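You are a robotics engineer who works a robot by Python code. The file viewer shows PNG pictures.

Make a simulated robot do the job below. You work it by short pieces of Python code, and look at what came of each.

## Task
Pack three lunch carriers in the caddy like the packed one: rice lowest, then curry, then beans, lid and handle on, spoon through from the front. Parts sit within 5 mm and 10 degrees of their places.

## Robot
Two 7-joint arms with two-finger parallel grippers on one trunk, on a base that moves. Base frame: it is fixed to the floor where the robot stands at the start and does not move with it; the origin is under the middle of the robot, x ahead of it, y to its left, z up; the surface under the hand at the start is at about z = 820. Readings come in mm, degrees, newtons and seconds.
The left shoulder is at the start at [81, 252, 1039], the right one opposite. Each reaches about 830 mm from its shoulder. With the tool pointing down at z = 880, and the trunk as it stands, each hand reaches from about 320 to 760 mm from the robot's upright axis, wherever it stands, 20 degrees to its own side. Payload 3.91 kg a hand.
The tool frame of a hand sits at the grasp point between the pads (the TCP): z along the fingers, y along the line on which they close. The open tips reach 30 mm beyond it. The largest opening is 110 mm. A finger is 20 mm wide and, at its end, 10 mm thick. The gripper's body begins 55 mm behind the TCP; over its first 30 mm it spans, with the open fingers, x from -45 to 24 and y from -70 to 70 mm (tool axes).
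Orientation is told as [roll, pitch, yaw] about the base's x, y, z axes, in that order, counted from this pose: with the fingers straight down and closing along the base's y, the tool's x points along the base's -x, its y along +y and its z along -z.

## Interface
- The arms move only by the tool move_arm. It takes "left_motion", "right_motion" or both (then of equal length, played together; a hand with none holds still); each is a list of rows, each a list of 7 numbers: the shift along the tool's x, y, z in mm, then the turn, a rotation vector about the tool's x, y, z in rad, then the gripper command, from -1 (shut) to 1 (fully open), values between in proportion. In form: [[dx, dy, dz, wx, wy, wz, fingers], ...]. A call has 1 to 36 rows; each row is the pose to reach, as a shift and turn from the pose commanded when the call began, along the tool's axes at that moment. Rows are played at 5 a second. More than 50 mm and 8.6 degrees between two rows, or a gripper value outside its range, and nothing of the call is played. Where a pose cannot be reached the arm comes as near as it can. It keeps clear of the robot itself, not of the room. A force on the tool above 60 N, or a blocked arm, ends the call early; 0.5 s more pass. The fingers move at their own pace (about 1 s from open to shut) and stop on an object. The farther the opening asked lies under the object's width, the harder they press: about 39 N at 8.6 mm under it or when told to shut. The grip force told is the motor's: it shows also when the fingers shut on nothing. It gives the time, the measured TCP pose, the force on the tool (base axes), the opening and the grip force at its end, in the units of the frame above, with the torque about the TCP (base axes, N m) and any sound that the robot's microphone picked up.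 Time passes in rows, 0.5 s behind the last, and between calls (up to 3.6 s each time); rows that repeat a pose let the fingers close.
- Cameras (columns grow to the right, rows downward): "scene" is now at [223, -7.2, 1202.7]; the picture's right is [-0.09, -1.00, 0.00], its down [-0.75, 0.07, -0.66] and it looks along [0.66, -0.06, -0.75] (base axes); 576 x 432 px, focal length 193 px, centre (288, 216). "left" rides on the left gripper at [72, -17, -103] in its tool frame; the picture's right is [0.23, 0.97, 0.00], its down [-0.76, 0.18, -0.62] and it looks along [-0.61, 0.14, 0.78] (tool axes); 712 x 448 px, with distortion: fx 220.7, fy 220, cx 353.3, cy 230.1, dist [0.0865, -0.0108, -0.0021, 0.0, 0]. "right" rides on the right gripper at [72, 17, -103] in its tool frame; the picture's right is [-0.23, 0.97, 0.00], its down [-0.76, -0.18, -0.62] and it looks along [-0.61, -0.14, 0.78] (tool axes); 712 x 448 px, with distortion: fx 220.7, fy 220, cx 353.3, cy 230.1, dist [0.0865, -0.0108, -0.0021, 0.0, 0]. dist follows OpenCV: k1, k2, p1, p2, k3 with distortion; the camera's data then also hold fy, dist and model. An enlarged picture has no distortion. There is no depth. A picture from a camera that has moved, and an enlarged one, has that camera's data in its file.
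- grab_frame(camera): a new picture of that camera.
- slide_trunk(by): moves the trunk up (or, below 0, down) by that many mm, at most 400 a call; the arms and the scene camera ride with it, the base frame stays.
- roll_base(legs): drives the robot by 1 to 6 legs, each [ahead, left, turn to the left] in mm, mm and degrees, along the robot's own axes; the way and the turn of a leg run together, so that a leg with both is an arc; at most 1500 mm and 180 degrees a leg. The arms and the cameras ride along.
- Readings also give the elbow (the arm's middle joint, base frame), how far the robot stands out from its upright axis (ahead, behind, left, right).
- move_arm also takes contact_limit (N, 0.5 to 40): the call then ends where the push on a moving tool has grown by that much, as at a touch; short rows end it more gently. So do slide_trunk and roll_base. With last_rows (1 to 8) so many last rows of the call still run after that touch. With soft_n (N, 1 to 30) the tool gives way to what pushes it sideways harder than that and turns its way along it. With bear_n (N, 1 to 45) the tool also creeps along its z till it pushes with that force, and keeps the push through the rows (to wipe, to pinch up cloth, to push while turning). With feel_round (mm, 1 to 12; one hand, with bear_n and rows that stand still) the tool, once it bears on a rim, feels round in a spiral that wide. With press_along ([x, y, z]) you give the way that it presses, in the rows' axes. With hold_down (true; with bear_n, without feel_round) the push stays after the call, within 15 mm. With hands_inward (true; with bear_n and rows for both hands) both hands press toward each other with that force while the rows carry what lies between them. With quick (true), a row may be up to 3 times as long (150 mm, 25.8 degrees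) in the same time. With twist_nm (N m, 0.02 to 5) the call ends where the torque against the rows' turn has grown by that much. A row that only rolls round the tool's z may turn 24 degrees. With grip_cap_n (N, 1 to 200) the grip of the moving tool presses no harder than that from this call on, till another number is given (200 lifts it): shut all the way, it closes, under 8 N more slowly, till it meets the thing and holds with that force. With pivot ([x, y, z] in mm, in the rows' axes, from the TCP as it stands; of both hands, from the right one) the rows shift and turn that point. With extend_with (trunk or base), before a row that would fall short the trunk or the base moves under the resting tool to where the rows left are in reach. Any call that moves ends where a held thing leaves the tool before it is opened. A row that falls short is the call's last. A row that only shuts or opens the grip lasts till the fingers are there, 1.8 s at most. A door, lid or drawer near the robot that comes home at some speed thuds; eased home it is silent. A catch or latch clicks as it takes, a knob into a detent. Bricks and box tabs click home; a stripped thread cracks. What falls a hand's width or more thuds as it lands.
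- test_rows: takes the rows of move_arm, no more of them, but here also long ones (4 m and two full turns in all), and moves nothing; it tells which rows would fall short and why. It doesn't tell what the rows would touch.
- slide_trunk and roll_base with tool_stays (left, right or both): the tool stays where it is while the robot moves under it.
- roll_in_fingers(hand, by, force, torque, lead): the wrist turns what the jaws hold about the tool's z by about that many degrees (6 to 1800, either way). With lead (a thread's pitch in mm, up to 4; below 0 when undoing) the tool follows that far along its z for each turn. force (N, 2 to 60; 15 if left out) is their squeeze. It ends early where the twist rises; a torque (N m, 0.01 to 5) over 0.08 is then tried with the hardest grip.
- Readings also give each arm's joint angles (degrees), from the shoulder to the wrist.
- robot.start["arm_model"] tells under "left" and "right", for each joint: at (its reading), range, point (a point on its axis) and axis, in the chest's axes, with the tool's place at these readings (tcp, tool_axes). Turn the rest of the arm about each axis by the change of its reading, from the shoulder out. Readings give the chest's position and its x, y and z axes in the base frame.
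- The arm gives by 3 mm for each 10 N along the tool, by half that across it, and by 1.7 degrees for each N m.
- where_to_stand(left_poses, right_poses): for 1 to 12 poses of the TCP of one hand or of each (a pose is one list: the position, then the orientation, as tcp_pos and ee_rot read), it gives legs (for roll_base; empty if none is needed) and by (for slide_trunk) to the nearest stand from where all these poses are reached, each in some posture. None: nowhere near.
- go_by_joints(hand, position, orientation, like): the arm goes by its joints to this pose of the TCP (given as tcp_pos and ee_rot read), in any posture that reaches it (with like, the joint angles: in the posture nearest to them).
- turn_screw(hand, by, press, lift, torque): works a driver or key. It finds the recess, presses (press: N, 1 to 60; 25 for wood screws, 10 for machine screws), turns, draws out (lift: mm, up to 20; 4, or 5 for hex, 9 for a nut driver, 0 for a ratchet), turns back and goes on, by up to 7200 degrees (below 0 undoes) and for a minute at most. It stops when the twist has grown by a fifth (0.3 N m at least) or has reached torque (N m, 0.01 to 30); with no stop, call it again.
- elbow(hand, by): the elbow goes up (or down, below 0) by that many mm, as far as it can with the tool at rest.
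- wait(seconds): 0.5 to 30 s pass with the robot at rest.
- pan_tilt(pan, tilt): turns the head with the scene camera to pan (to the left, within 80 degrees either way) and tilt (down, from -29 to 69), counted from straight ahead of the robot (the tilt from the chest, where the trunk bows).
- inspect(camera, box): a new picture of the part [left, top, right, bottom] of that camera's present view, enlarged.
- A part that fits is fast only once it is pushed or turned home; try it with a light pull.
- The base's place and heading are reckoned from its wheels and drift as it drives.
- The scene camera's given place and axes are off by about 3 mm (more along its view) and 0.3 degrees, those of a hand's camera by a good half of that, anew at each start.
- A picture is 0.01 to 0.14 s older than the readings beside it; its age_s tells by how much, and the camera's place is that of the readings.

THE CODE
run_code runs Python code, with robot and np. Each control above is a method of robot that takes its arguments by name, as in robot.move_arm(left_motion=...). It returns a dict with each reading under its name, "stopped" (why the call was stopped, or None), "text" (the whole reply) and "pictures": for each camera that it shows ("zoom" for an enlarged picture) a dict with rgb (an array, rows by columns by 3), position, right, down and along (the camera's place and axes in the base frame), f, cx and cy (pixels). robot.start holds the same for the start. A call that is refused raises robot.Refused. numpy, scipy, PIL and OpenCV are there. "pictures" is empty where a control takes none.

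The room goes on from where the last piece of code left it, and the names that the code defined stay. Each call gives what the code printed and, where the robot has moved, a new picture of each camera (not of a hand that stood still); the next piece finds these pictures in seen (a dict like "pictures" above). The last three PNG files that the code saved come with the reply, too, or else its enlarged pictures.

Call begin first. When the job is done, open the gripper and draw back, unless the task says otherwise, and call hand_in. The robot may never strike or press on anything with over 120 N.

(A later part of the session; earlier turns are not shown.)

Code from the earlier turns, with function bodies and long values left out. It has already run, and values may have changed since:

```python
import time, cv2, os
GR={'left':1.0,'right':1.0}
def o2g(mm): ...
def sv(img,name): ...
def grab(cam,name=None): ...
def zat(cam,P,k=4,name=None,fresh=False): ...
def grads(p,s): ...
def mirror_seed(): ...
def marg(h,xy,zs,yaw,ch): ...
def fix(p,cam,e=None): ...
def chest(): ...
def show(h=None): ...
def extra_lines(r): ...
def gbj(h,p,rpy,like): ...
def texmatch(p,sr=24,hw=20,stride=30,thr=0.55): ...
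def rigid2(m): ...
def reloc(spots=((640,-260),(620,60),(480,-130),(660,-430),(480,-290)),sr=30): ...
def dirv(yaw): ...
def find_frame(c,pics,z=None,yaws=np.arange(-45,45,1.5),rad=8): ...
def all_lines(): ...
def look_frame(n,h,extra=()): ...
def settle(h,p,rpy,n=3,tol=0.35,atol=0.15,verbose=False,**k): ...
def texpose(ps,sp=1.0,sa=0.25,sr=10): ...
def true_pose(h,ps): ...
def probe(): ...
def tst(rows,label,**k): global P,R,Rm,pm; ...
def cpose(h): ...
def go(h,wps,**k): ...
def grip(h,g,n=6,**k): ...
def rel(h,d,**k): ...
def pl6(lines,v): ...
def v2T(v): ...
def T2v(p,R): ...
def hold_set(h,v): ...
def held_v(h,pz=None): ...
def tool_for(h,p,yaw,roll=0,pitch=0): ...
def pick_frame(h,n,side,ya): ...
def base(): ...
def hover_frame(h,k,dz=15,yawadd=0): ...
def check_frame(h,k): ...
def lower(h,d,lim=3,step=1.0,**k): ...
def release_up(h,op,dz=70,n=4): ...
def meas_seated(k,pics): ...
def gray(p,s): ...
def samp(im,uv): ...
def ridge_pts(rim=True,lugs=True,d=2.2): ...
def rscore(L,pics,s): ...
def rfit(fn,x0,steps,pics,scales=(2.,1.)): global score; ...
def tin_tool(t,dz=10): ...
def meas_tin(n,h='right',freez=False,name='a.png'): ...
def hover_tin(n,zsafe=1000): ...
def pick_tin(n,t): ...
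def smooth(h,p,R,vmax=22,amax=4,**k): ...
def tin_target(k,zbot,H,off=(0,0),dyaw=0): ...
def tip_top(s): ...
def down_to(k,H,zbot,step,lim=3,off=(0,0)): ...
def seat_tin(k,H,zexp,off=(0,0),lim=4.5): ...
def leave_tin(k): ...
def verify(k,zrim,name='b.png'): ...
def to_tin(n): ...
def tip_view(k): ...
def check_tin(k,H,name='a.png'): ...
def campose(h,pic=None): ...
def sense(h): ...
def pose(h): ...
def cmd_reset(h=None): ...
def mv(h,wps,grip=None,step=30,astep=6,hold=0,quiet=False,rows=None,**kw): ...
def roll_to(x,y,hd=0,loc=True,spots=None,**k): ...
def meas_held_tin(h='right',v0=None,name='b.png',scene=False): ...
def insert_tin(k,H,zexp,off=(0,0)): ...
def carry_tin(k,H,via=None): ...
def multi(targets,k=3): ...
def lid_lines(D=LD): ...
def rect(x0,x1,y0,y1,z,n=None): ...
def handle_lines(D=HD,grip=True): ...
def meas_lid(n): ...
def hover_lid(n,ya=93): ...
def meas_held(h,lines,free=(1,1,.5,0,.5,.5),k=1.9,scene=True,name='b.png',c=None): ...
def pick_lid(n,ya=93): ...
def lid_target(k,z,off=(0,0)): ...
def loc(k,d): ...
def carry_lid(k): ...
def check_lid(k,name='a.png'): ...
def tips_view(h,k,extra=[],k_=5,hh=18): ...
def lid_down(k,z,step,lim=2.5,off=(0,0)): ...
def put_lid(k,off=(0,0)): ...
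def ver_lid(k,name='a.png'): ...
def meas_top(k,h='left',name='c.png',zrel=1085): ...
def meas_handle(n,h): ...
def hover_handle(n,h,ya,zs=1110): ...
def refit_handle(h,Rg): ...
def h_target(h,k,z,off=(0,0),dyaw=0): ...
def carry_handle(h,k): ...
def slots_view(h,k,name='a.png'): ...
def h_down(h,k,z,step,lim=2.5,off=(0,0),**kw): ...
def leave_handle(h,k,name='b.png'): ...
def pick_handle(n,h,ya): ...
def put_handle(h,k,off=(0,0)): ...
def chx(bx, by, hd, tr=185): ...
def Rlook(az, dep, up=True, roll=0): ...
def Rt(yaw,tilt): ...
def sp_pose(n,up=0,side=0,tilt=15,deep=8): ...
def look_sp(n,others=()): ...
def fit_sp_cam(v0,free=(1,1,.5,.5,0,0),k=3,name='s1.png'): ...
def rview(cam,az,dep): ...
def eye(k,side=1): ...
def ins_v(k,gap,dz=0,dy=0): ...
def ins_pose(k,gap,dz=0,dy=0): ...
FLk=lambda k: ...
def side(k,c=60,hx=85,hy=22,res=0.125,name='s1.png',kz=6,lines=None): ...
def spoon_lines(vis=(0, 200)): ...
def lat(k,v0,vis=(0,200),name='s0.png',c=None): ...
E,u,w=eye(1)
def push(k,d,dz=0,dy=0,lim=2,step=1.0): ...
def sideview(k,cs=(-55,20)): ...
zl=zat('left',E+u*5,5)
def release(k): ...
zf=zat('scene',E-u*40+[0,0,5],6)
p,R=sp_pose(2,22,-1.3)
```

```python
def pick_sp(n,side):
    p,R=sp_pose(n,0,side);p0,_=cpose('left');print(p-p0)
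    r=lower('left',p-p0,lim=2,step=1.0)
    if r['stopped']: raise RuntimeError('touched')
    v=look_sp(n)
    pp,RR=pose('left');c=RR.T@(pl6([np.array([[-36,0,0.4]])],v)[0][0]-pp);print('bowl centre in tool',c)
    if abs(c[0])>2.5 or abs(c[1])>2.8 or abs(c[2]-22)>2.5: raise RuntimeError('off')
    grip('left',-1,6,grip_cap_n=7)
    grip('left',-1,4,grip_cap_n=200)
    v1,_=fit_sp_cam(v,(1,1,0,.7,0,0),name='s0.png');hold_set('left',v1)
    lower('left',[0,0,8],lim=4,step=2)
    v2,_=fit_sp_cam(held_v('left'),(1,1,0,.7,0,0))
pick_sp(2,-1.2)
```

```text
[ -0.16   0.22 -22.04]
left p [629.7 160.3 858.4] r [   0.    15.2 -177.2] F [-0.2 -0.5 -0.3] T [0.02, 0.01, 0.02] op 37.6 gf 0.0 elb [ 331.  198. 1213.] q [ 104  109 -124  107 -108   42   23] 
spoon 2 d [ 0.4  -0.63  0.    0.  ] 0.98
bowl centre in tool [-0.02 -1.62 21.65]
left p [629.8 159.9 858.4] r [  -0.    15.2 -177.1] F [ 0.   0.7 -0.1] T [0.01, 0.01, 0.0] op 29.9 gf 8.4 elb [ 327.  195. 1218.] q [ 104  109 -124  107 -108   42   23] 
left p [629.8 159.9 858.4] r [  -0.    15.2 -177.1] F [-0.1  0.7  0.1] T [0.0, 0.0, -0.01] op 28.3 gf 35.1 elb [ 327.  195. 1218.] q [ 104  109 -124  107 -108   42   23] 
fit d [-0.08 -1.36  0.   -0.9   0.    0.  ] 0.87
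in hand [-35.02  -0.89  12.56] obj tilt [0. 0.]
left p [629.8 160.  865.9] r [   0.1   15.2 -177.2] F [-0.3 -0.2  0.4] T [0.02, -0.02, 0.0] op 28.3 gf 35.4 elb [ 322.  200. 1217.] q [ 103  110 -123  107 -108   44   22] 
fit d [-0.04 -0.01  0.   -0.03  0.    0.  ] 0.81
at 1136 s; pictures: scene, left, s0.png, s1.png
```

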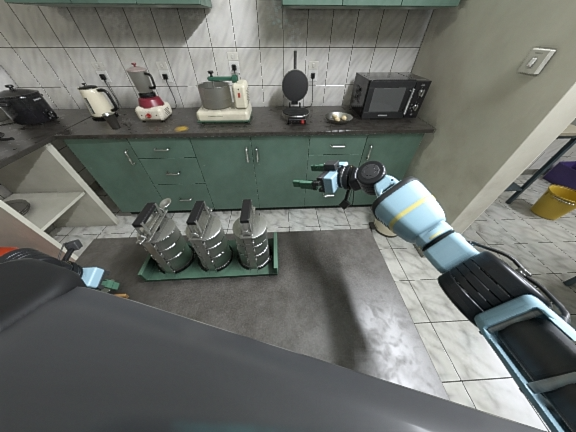

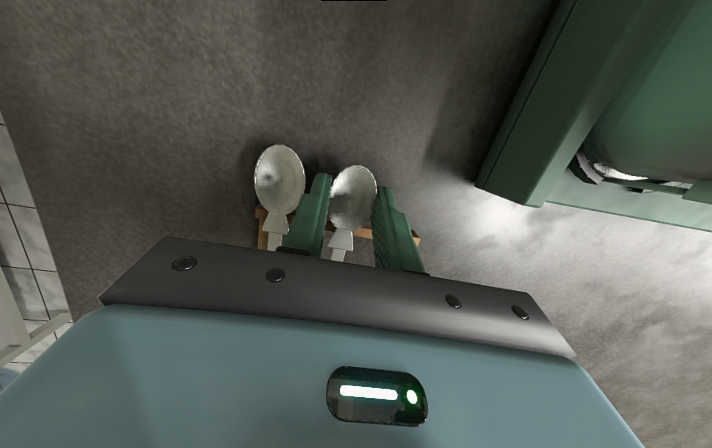

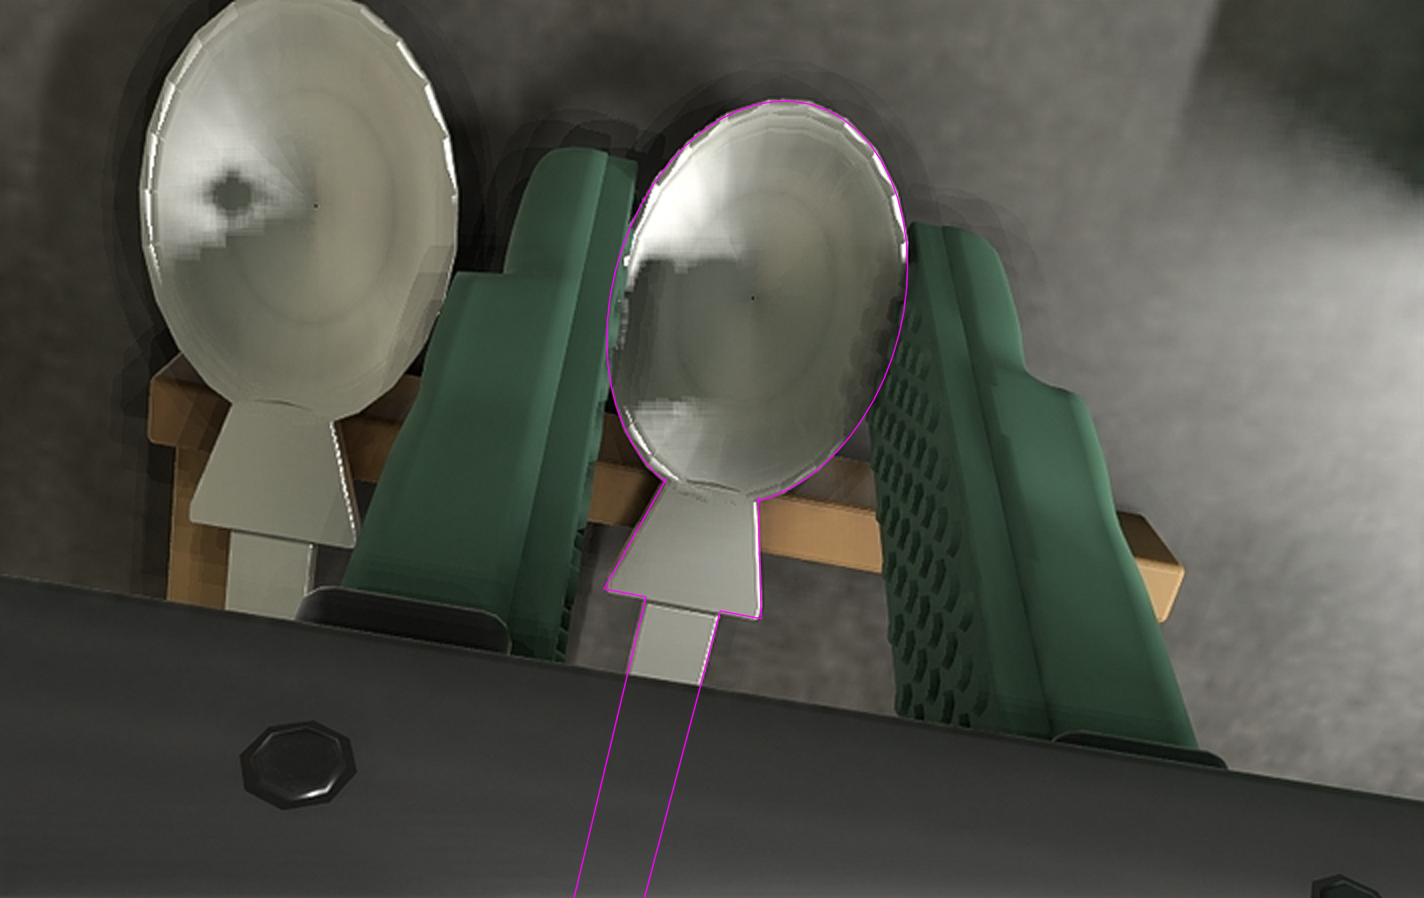

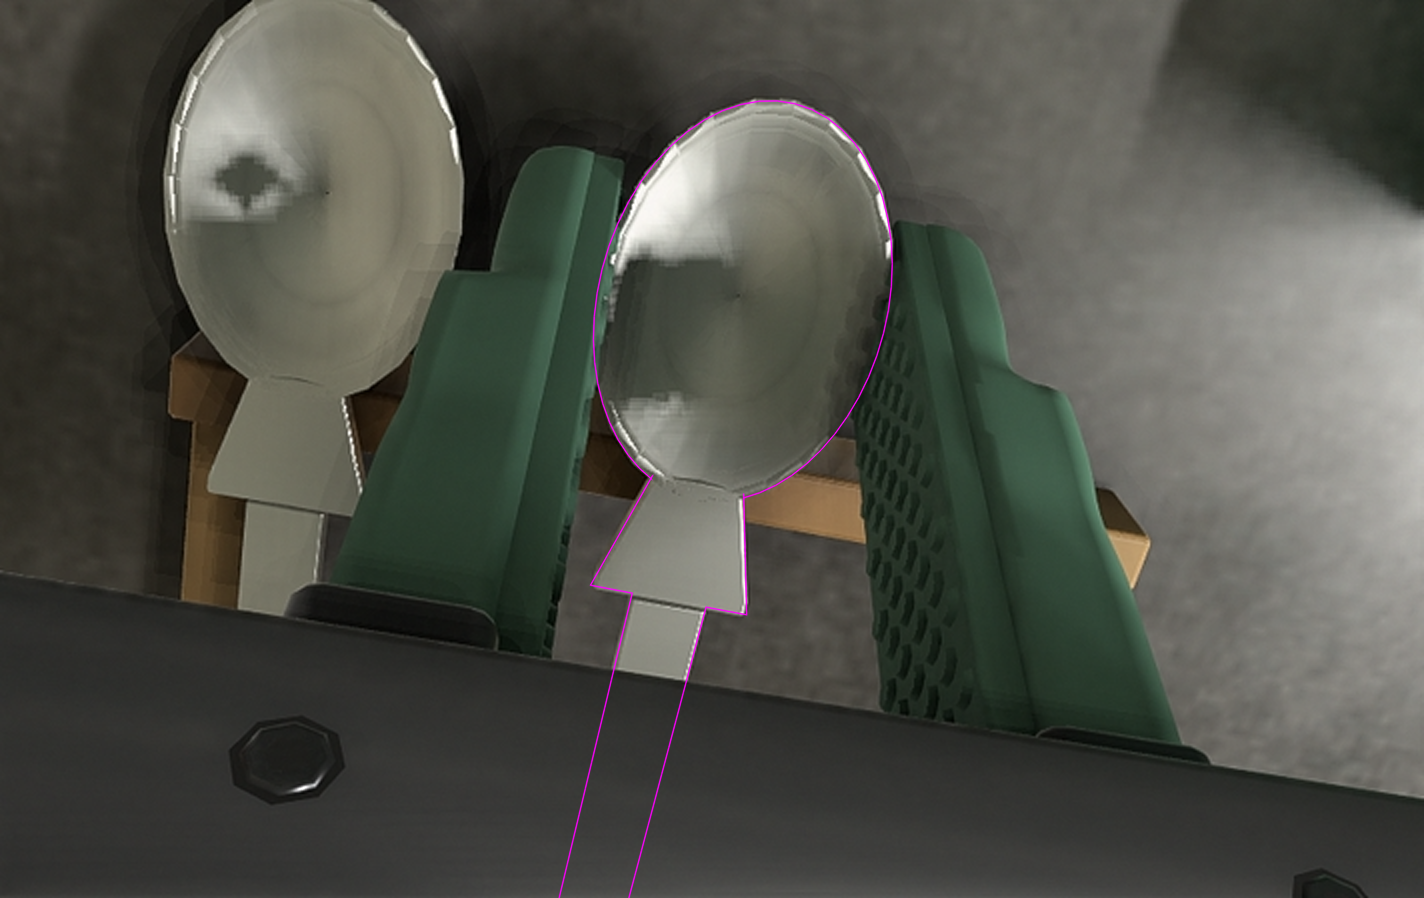

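```python
def carry_sp(k,gap=18):
    p,R=cpose('left')
    smooth('left',p+[5,0,100],R)
    smooth('left',[700,150,1140],R)
    p,R=ins_pose(k,gap,100);smooth('left',p,R)
    p,R=ins_pose(k,gap,0);smooth('left',p,R,vmax=12)
carry_sp(2)
sideview(2,(15,110))
vf,vs=lat(2,ins_v(2,18,0))
```

```text
left p [634.7 161.  965.7] r [  -0.1   15.2 -177.3] F [-0.2 -0.7  0.2] T [0.0, -0.02, 0.01] op 28.3 gf 35.6 elb [ 289.  197. 1224.] q [ 105  117 -106  114 -101   62   17] 
left p [ 700.8  150.2 1140.4] r [   0.1   15.1 -177.1] F [ 0.4 -0.6 -0.5] T [0.02, -0.03, -0.03] op 28.3 gf 35.0 elb [ 361.  196. 1230.] q [111 104 -79 105 -92  93  17] 
left p [ 976.8 -131.8 1133.3] r [  -0.1   15.1 -177.3] F [-0.5  0.6  0. ] T [-0.02, -0.02, -0.04] op 28.3 gf 35.6 elb [ 646.  -26. 1263.] q [ 109   39  -82   50 -101   87   28] 
left p [ 977.8 -131.3 1033.2] r [   0.1   15.2 -177.2] F [-0.2  0.   0.6] T [0.0, -0.02, 0.0] op 28.3 gf 35.5 elb [ 641.  -20. 1216.] q [ 100   40  -83   53 -103   78   31] 
frame d -0.040072222550719516 0.10636642952760056 0.71 | spoon d -0.5738147512078342 -0.19113371918598432 0.86 | lateral tip -0.25 shoulder -0.90  yaw -0.30
at 1149 s; pictures: scene, left, s1.png, s0.png
```

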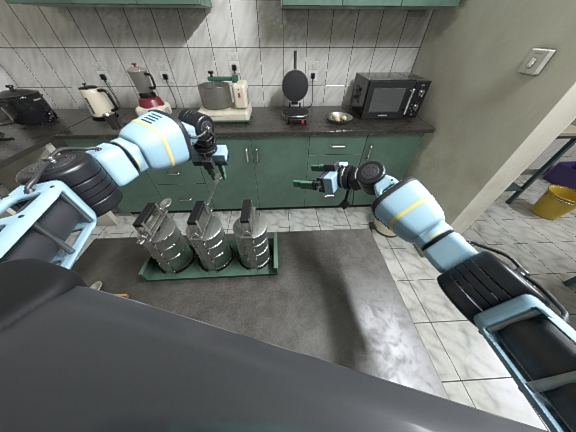

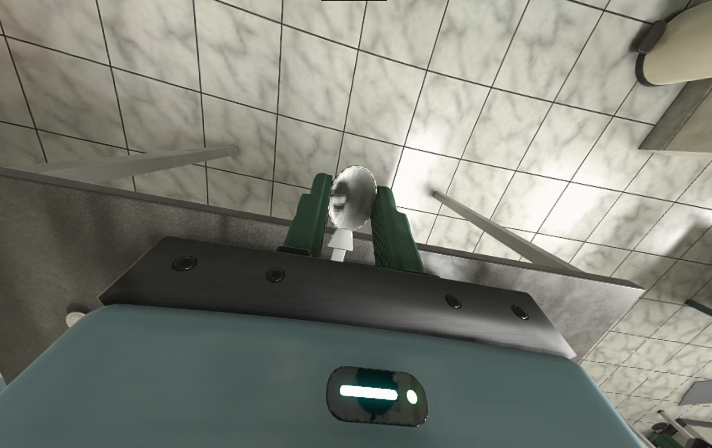

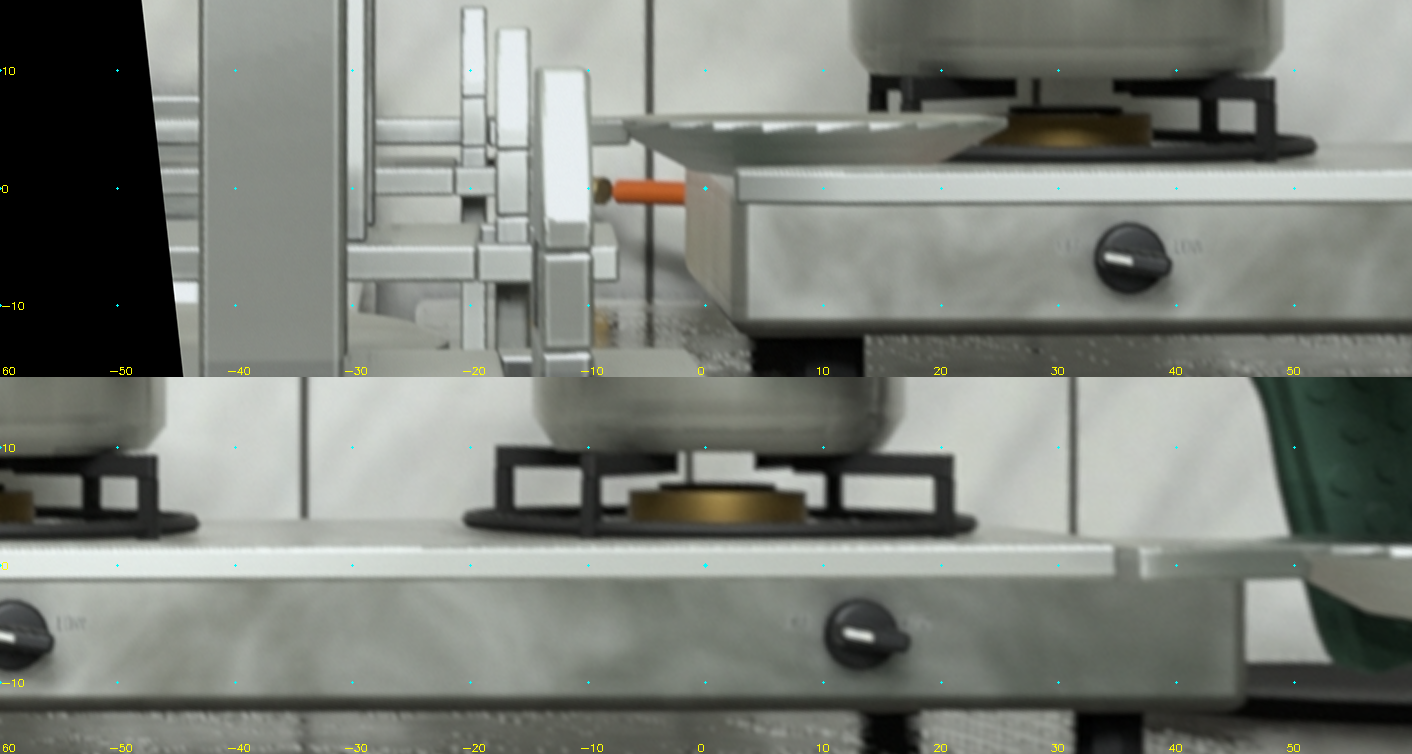

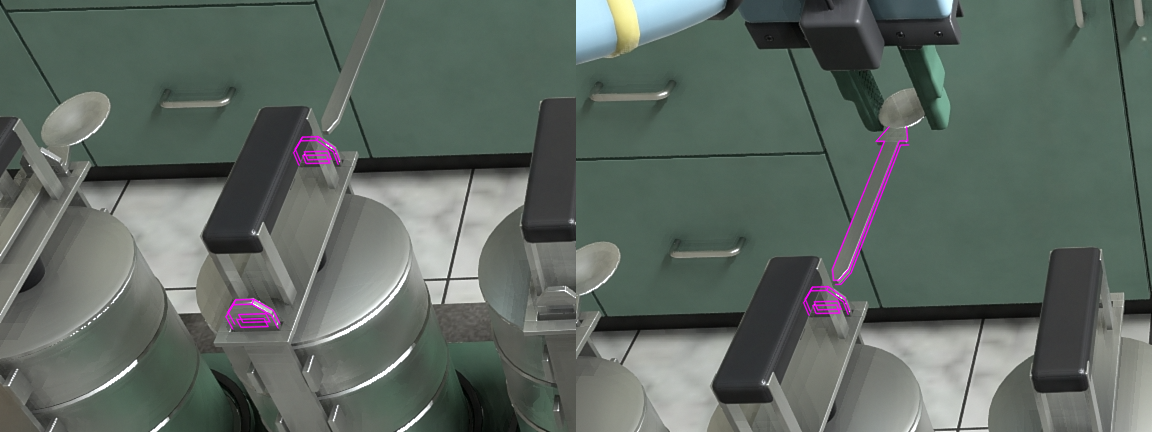

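```python
r=push(2,30,dz=0.8,dy=0.1)
sideview(2,(5,85))
vf,vs=lat(2,ins_v(2,-12,0),vis=(0,95))
```

```text
left p [ 947.1 -132.  1034.3] r [   0.    15.1 -177.1] F [ 0.  -1.4 -0.4] T [-0.01, -0.04, 0.09] op 28.3 gf 35.6 elb [ 629.   13. 1216.] q [ 100   46  -86   66 -102   78   38] 
frame d 0.10900497436523438 0.2905057700475058 0.71 | spoon d 0.13925631741685152 -0.21237027868627933 0.81 | lateral tip 0.28 shoulder -0.83  yaw -0.50
at 1156 s; pictures: scene, left, s1.png, s0.png
```

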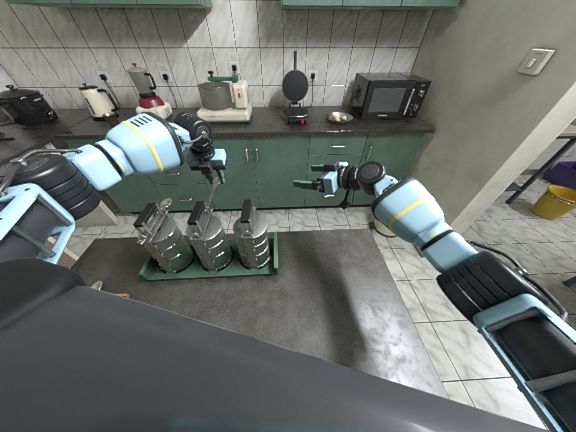

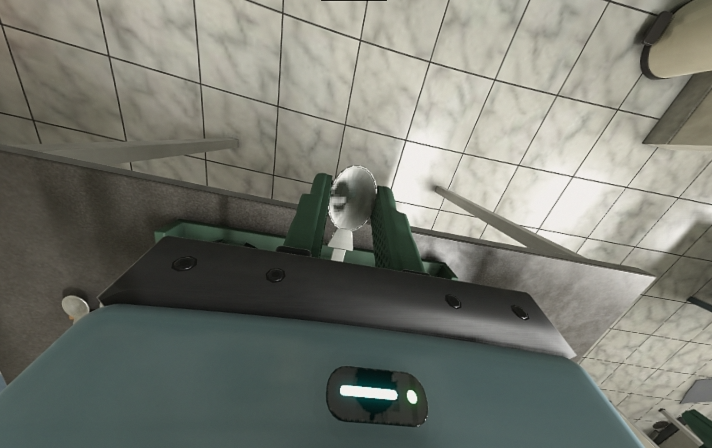

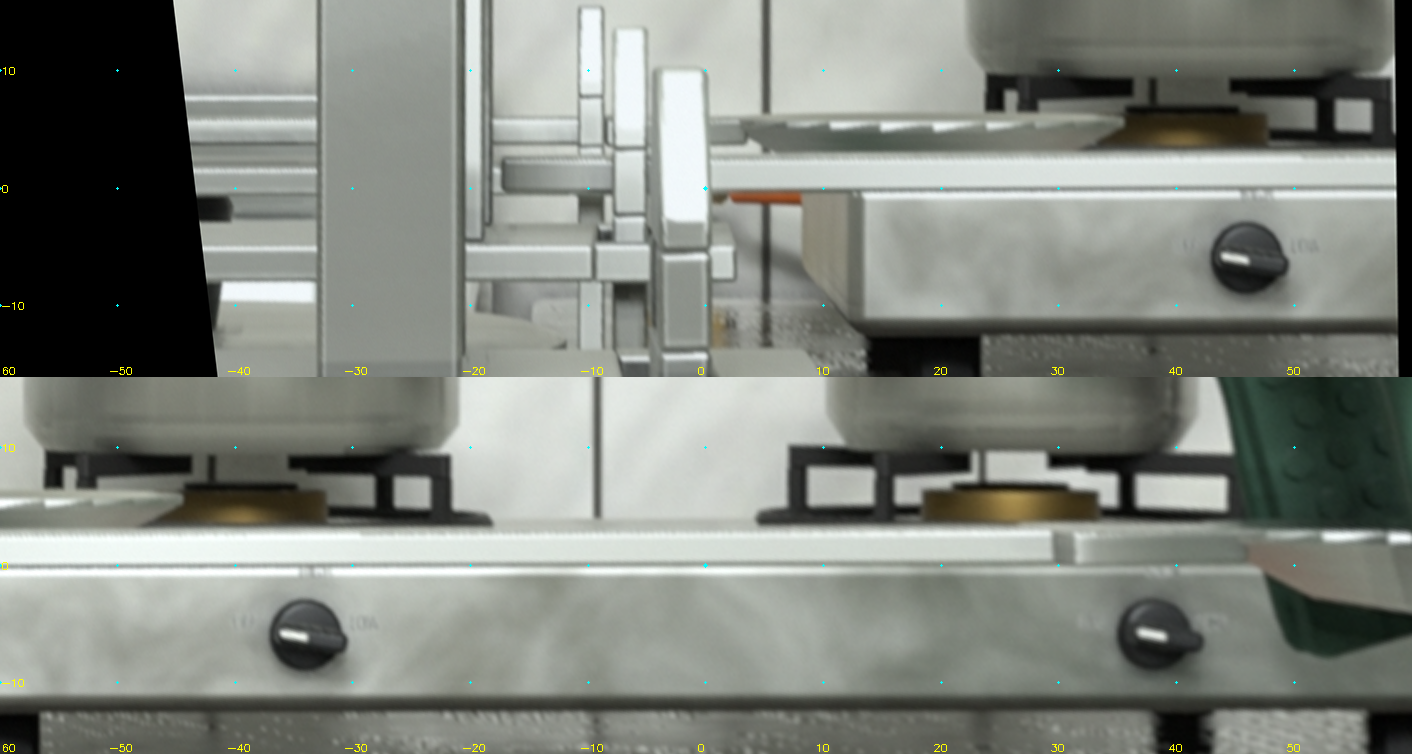

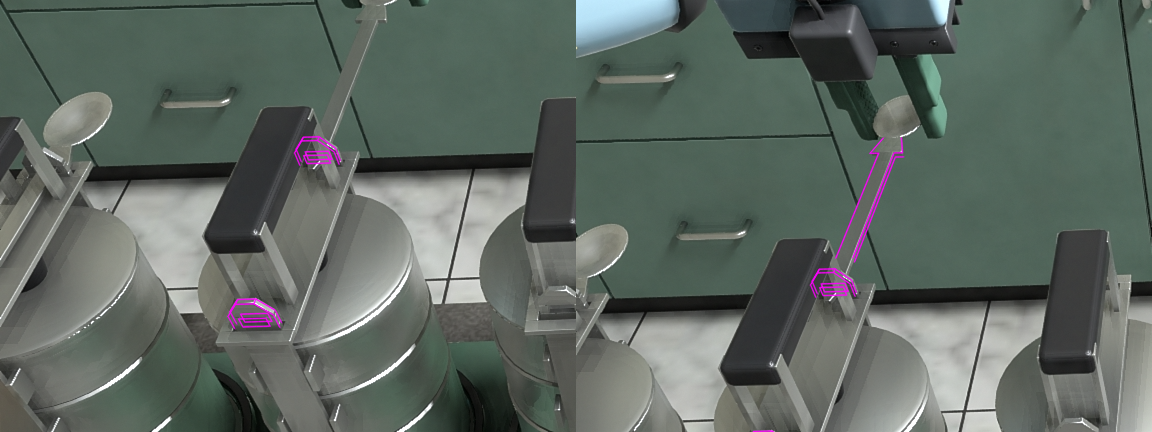

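```python
T=[];F=[]
for i in range(4):
    r=robot.wait(seconds=0.5);T.append(r['left_ft_torque']);F.append(r['left_mean force'])
print(np.mean(F,0),np.mean(T,0),T)
E,u,w=eye(2);grab('scene');zf=zat('scene',E,6)
sv(cv2.resize(zf['rgb'][126:306,168:408],None,fx=5,fy=5,interpolation=cv2.INTER_CUBIC),'s0.png')
```

```text
[-0.1  -0.39 -0.29] [-0.01 -0.01  0.04] [[-0.01, 0.02, 0.04], [-0.01, 0.0, 0.04], [-0.01, 0.0, 0.06], [0.0, -0.04, 0.03]]
at 1158 s; pictures: scene, s0.png
```

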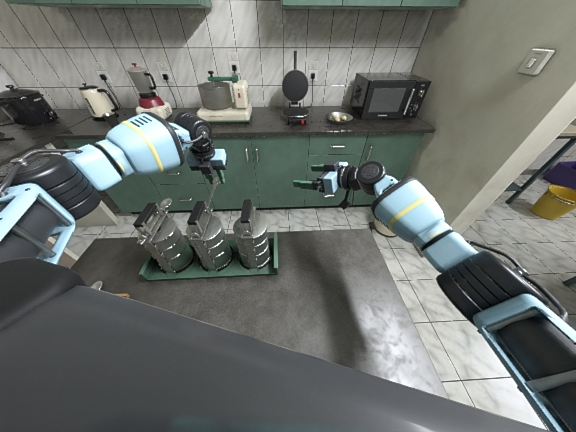

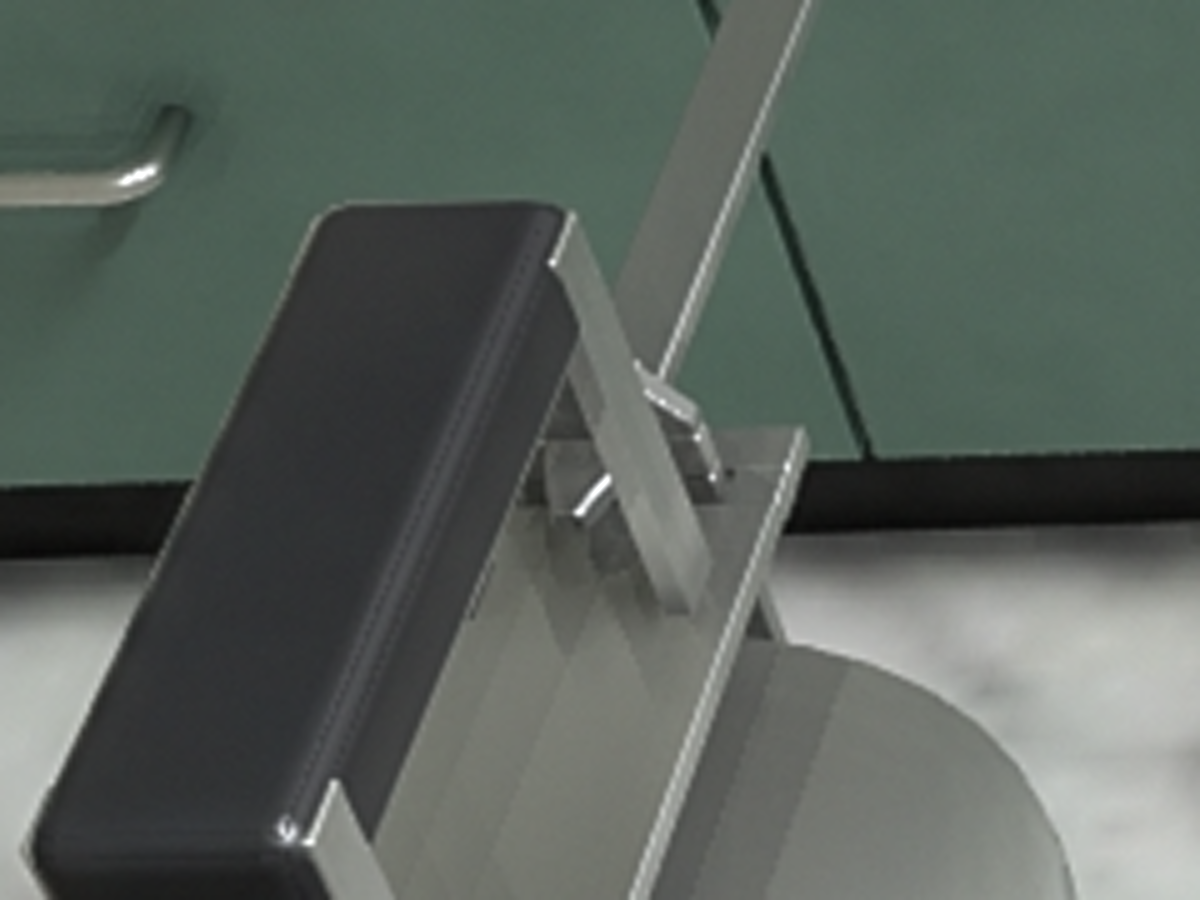

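```python
def feel(n=3):
    T=[];F=[]
    for i in range(n):
        r=robot.wait(seconds=0.5);T.append(r['left_ft_torque']);F.append(r['left_mean force'])
    print('F',np.mean(F,0),'T',np.mean(T,0).round(3).tolist())
r=push(2,68,dz=-0.2,dy=-0.7,step=2.0)
feel()
sideview(2,(-50,20))
vf,vs=lat(2,ins_v(2,-80,0),vis=(0,126),c=E-u*30)
```

```text
left p [ 878.5 -133.9 1036.1] r [   0.    15.2 -177.3] F [-0.4 -0.1  0.5] T [-0.01, -0.05, 0.0] op 28.3 gf 35.6 elb [ 596.   61. 1216.] q [  99   57  -85   88 -104   80   50] 
F [ 0.1   0.01 -0.2 ] T [0.01, -0.01, 0.003]
frame d 0.050591278076183244 0.12816216786702483 0.71 | spoon d -0.9209243257840569 -0.2088714947303174 0.92 | lateral tip -0.45 shoulder -1.20  yaw -0.34
at 1167 s; pictures: scene, left, s1.png, s0.png
```

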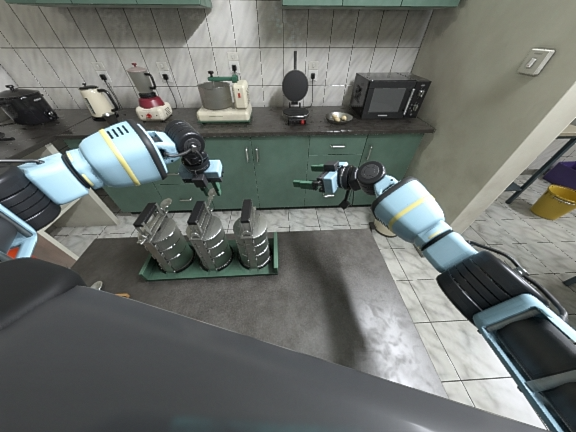

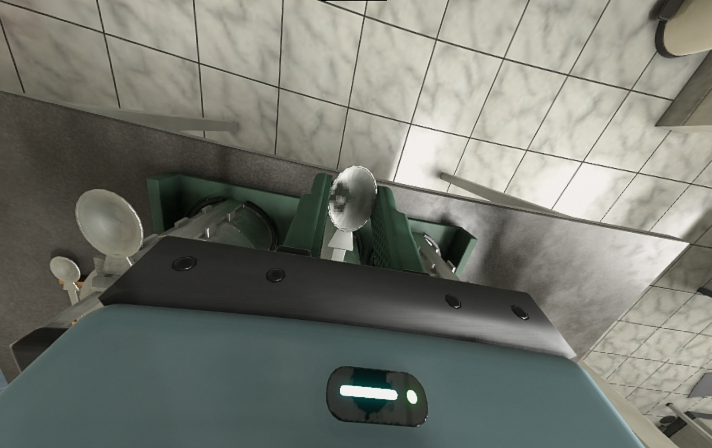

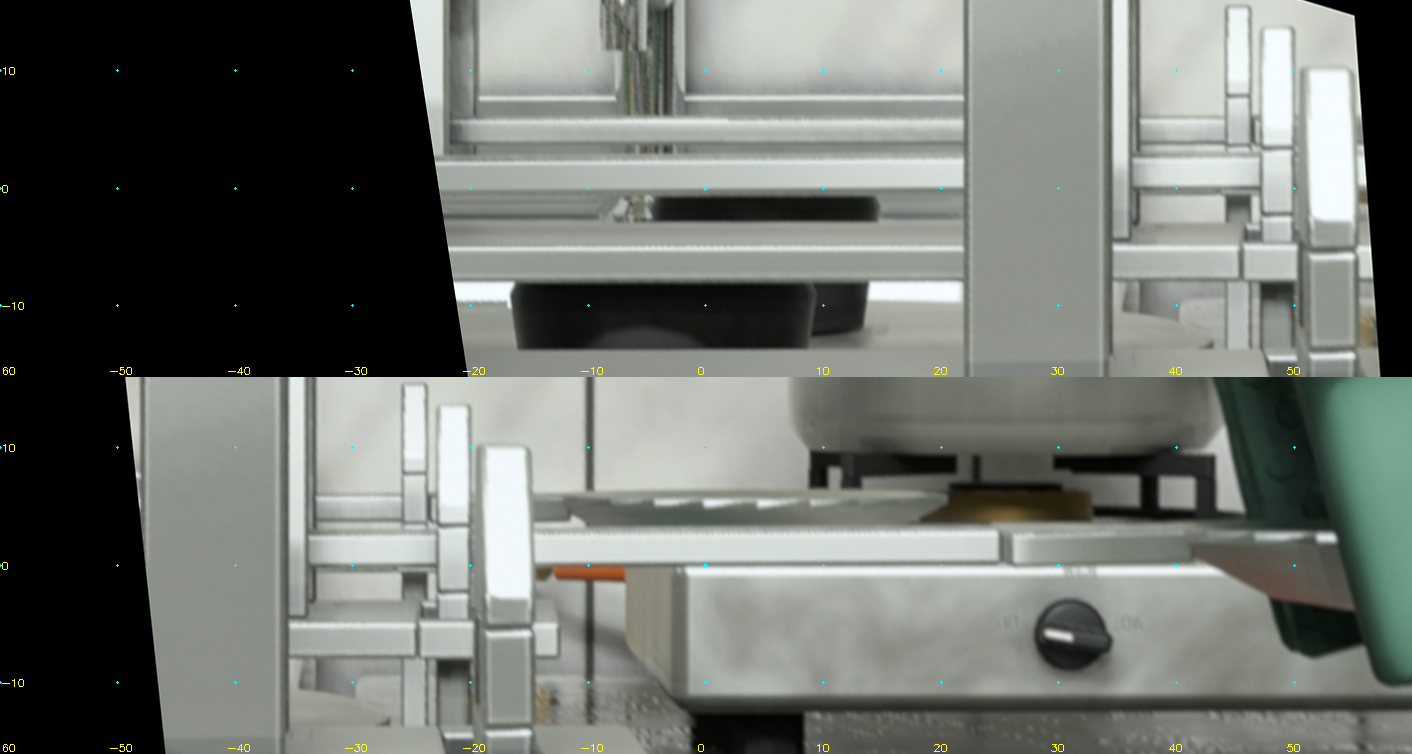

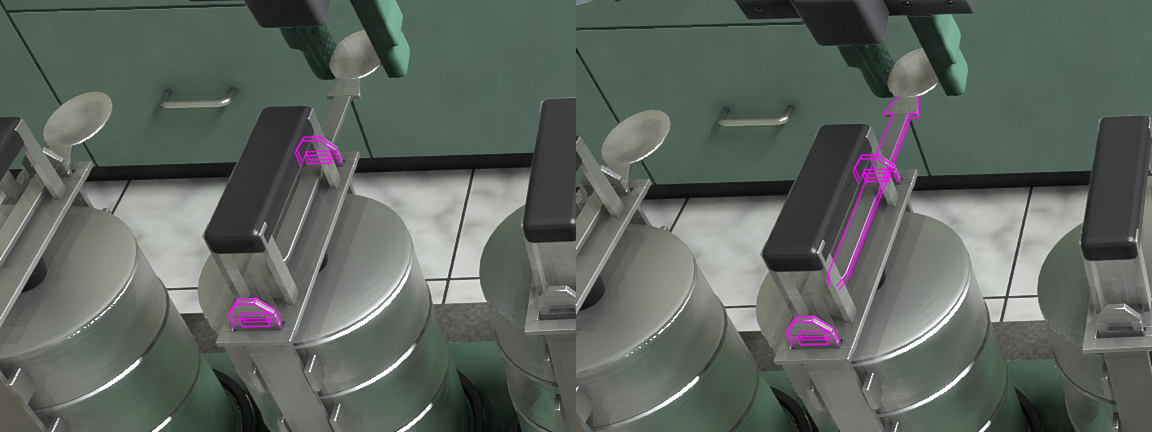

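```python
r=push(2,36,dz=-0.4,dy=0.0,step=1.02)
feel()
sideview(2,(20,))
grab('scene');zf=zat('scene',E-u*60+[0,0,5],6);sv(cv2.resize(zf['rgb'],None,fx=2,fy=2,interpolation=cv2.INTER_CUBIC),'s0.png')
```

```text
left p [ 844.  -135.7 1034.7] r [   0.    15.3 -177.3] F [-0.3 -0.4 -0.6] T [0.01, 0.0, 0.0] op 28.3 gf 35.7 elb [ 579.   84. 1217.] q [  98   61  -85   98 -105   82   55] 
F [ 0.08 -0.1  -0.41] T [0.01, -0.017, -0.01]
at 1176 s; pictures: scene, left, s1.png, s0.png
```

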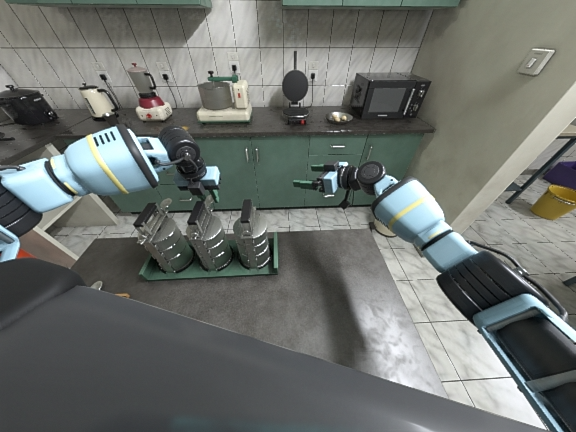

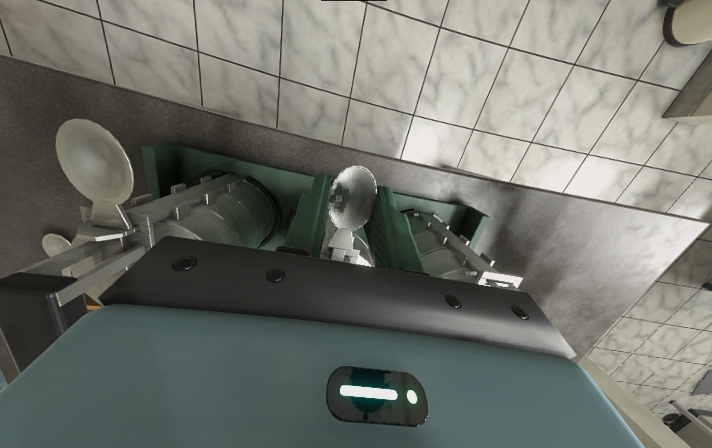

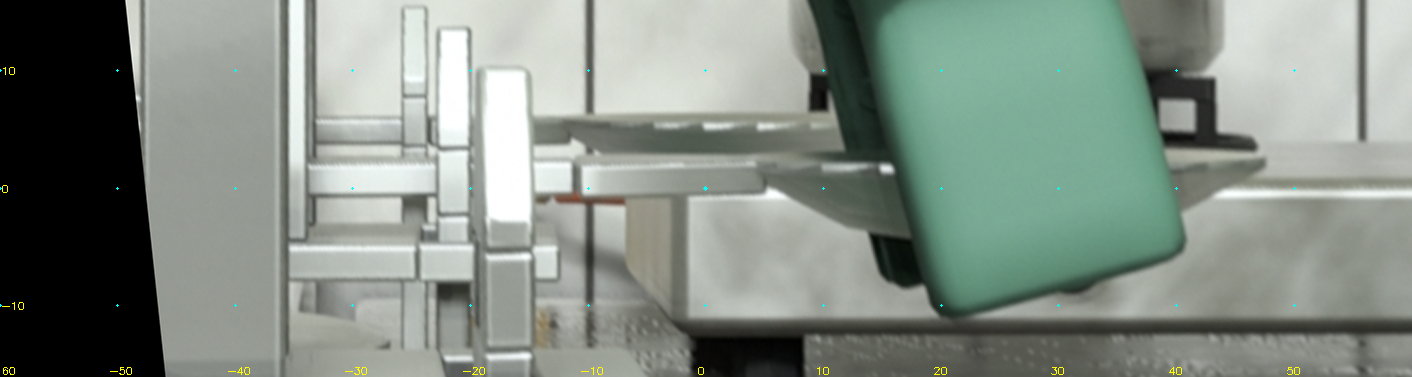

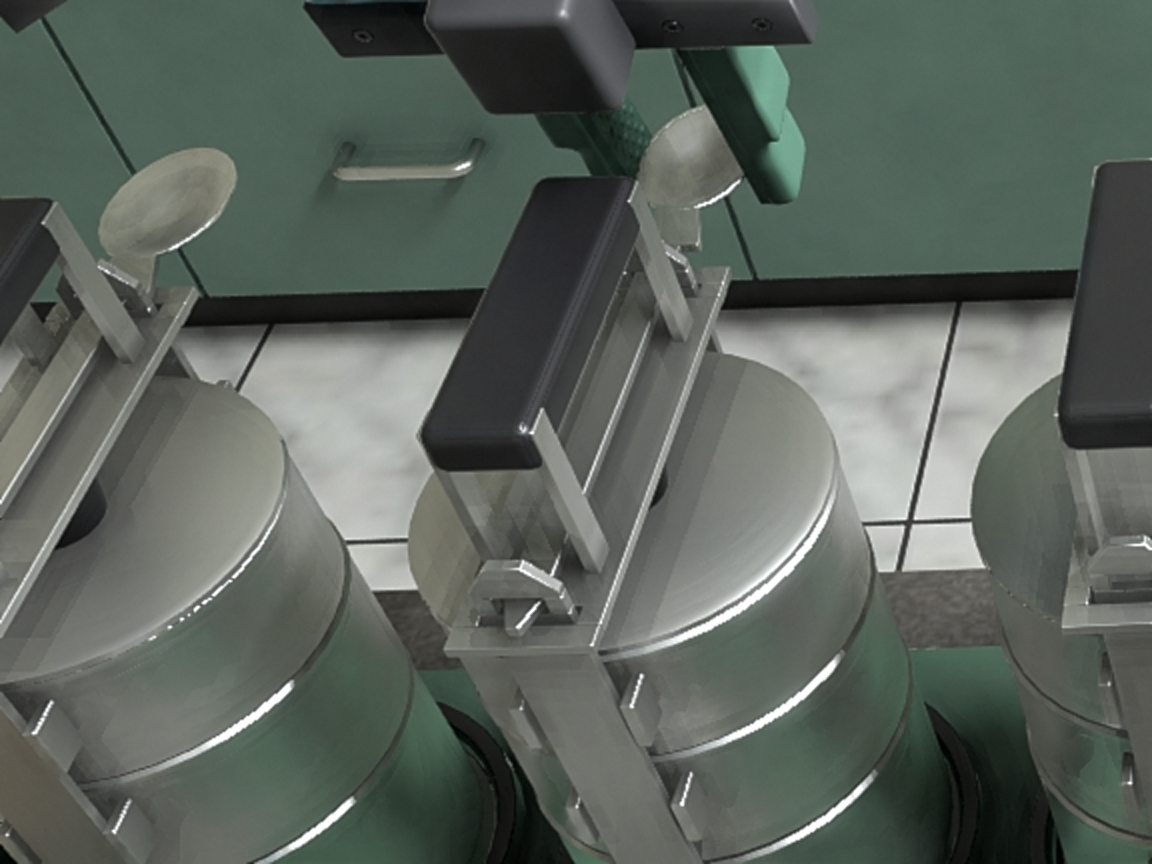

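```python
r=push(2,9.0,dz=-0.2,lim=1.5,step=0.5)
feel(2)
sideview(2,(20,))
grab('left');zl=zat('left',E+u*5,5);sv(cv2.resize(zl['rgb'],None,fx=1.5,fy=1.5,interpolation=cv2.INTER_CUBIC),'s0.png')
```

```text
left p [ 834.5 -136.1 1034.6] r [   0.    15.2 -177.2] F [ 0.2 -0.1 -1. ] T [0.01, -0.02, 0.03] op 28.3 gf 35.6 elb [ 576.   89. 1220.] q [  98   62  -85  100 -105   82   56] 
F [ 0.01  0.09 -0.34] T [0.005, 0.0, -0.02]
at 1181 s; pictures: scene, left, s1.png, s0.png
```

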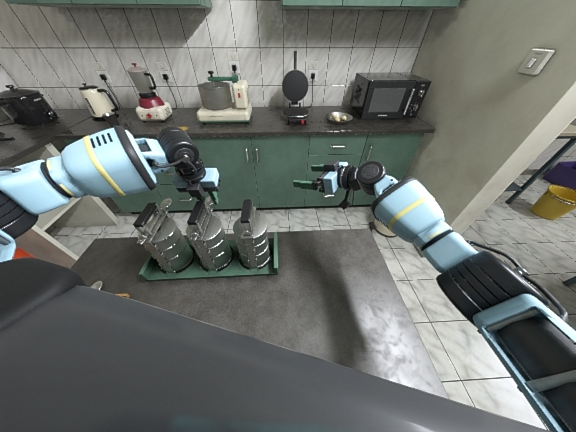

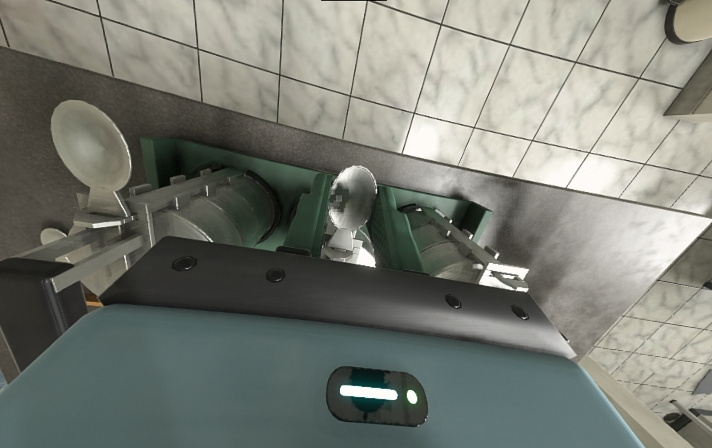

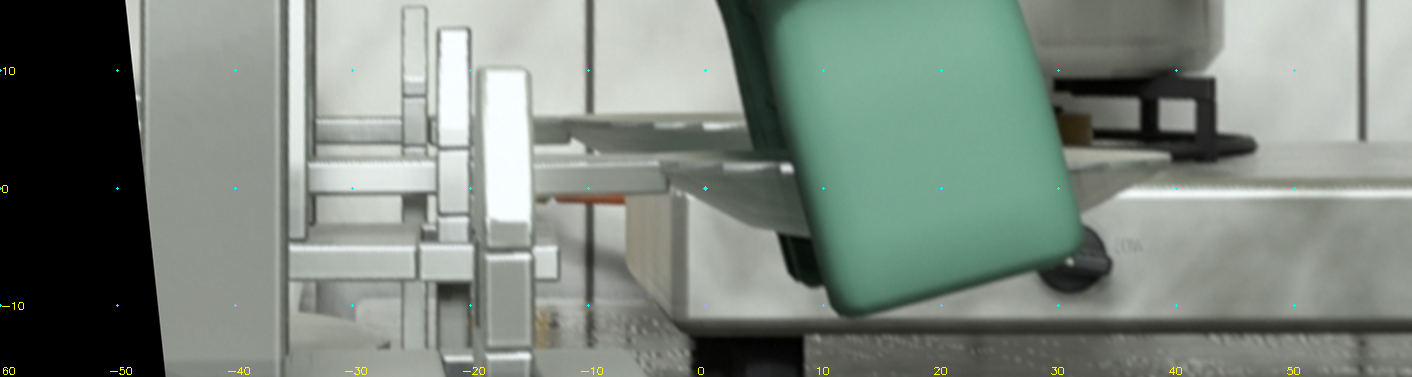

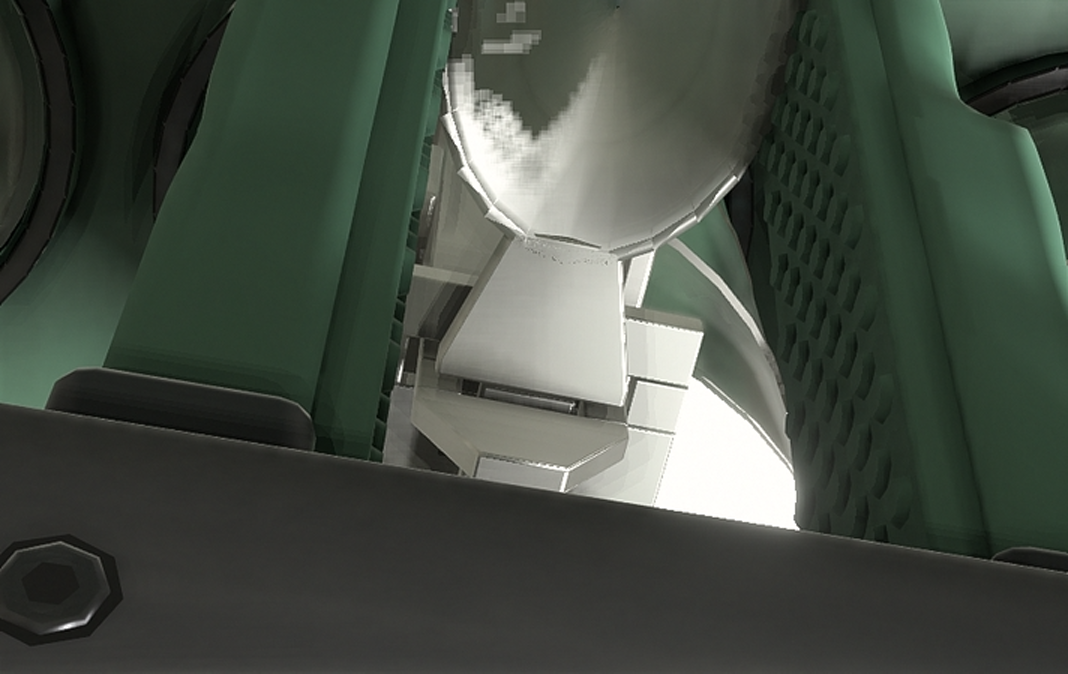

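```python
release(2)
sideview(2,(20,))
import shutil;shutil.copy('s1.png','s2.png')
GR['left']=o2g(42)
p,R=sp_pose(3,280,0);smooth('left',p+[30,0,0],R,vmax=30)
p,R=sp_pose(3,22,0);smooth('left',p,R,vmax=26)
v=look_sp(3)
```

```text
left p [ 835.  -137.4 1034.6] r [   0.1   15.1 -176.7] F [0.1 0.9 0.5] T [0.01, 0.0, -0.01] op 46.5 gf 0.1 elb [ 576.   88. 1216.] q [  98   62  -85  100 -105   82   57] 
left p [ 841.3 -136.1 1065.3] r [   0.1   15.2 -176.7] F [ 0.5  1.1 -0.3] T [-0.03, 0.03, 0.02] op 46.5 gf 0.1 elb [ 579.   84. 1229.] q [ 102   61  -85   98 -103   85   56] 
left p [ 850.1 -135.8 1143. ] r [   0.1   15.1 -176.7] F [-0.1  0.5  1.5] T [-0.01, -0.01, -0.01] op 46.5 gf 0.0 elb [ 588.   73. 1255.] q [109  59 -81  94 -99  94  52] 
left p [ 656.6  210.3 1140.3] r [   0.1   15.2 -177.3] F [-0.3  0.   0.1] T [0.04, 0.01, -0.02] op 42.5 gf 0.1 elb [ 315.  196. 1224.] q [112 112 -79 102 -91  94   6] 
left p [628.1 210.6 879.5] r [  -0.    15.2 -177.3] F [-0.5  0.3 -0.1] T [0.0, 0.0, -0.02] op 42.5 gf 0.1 elb [ 304.  196. 1209.] q [ 109  113 -123  100 -100   48    8] 
spoon 3 d [1.36 0.87 0.   0.  ] 1.13
at 1194 s; pictures: scene, left, s2.png, s1.png
```

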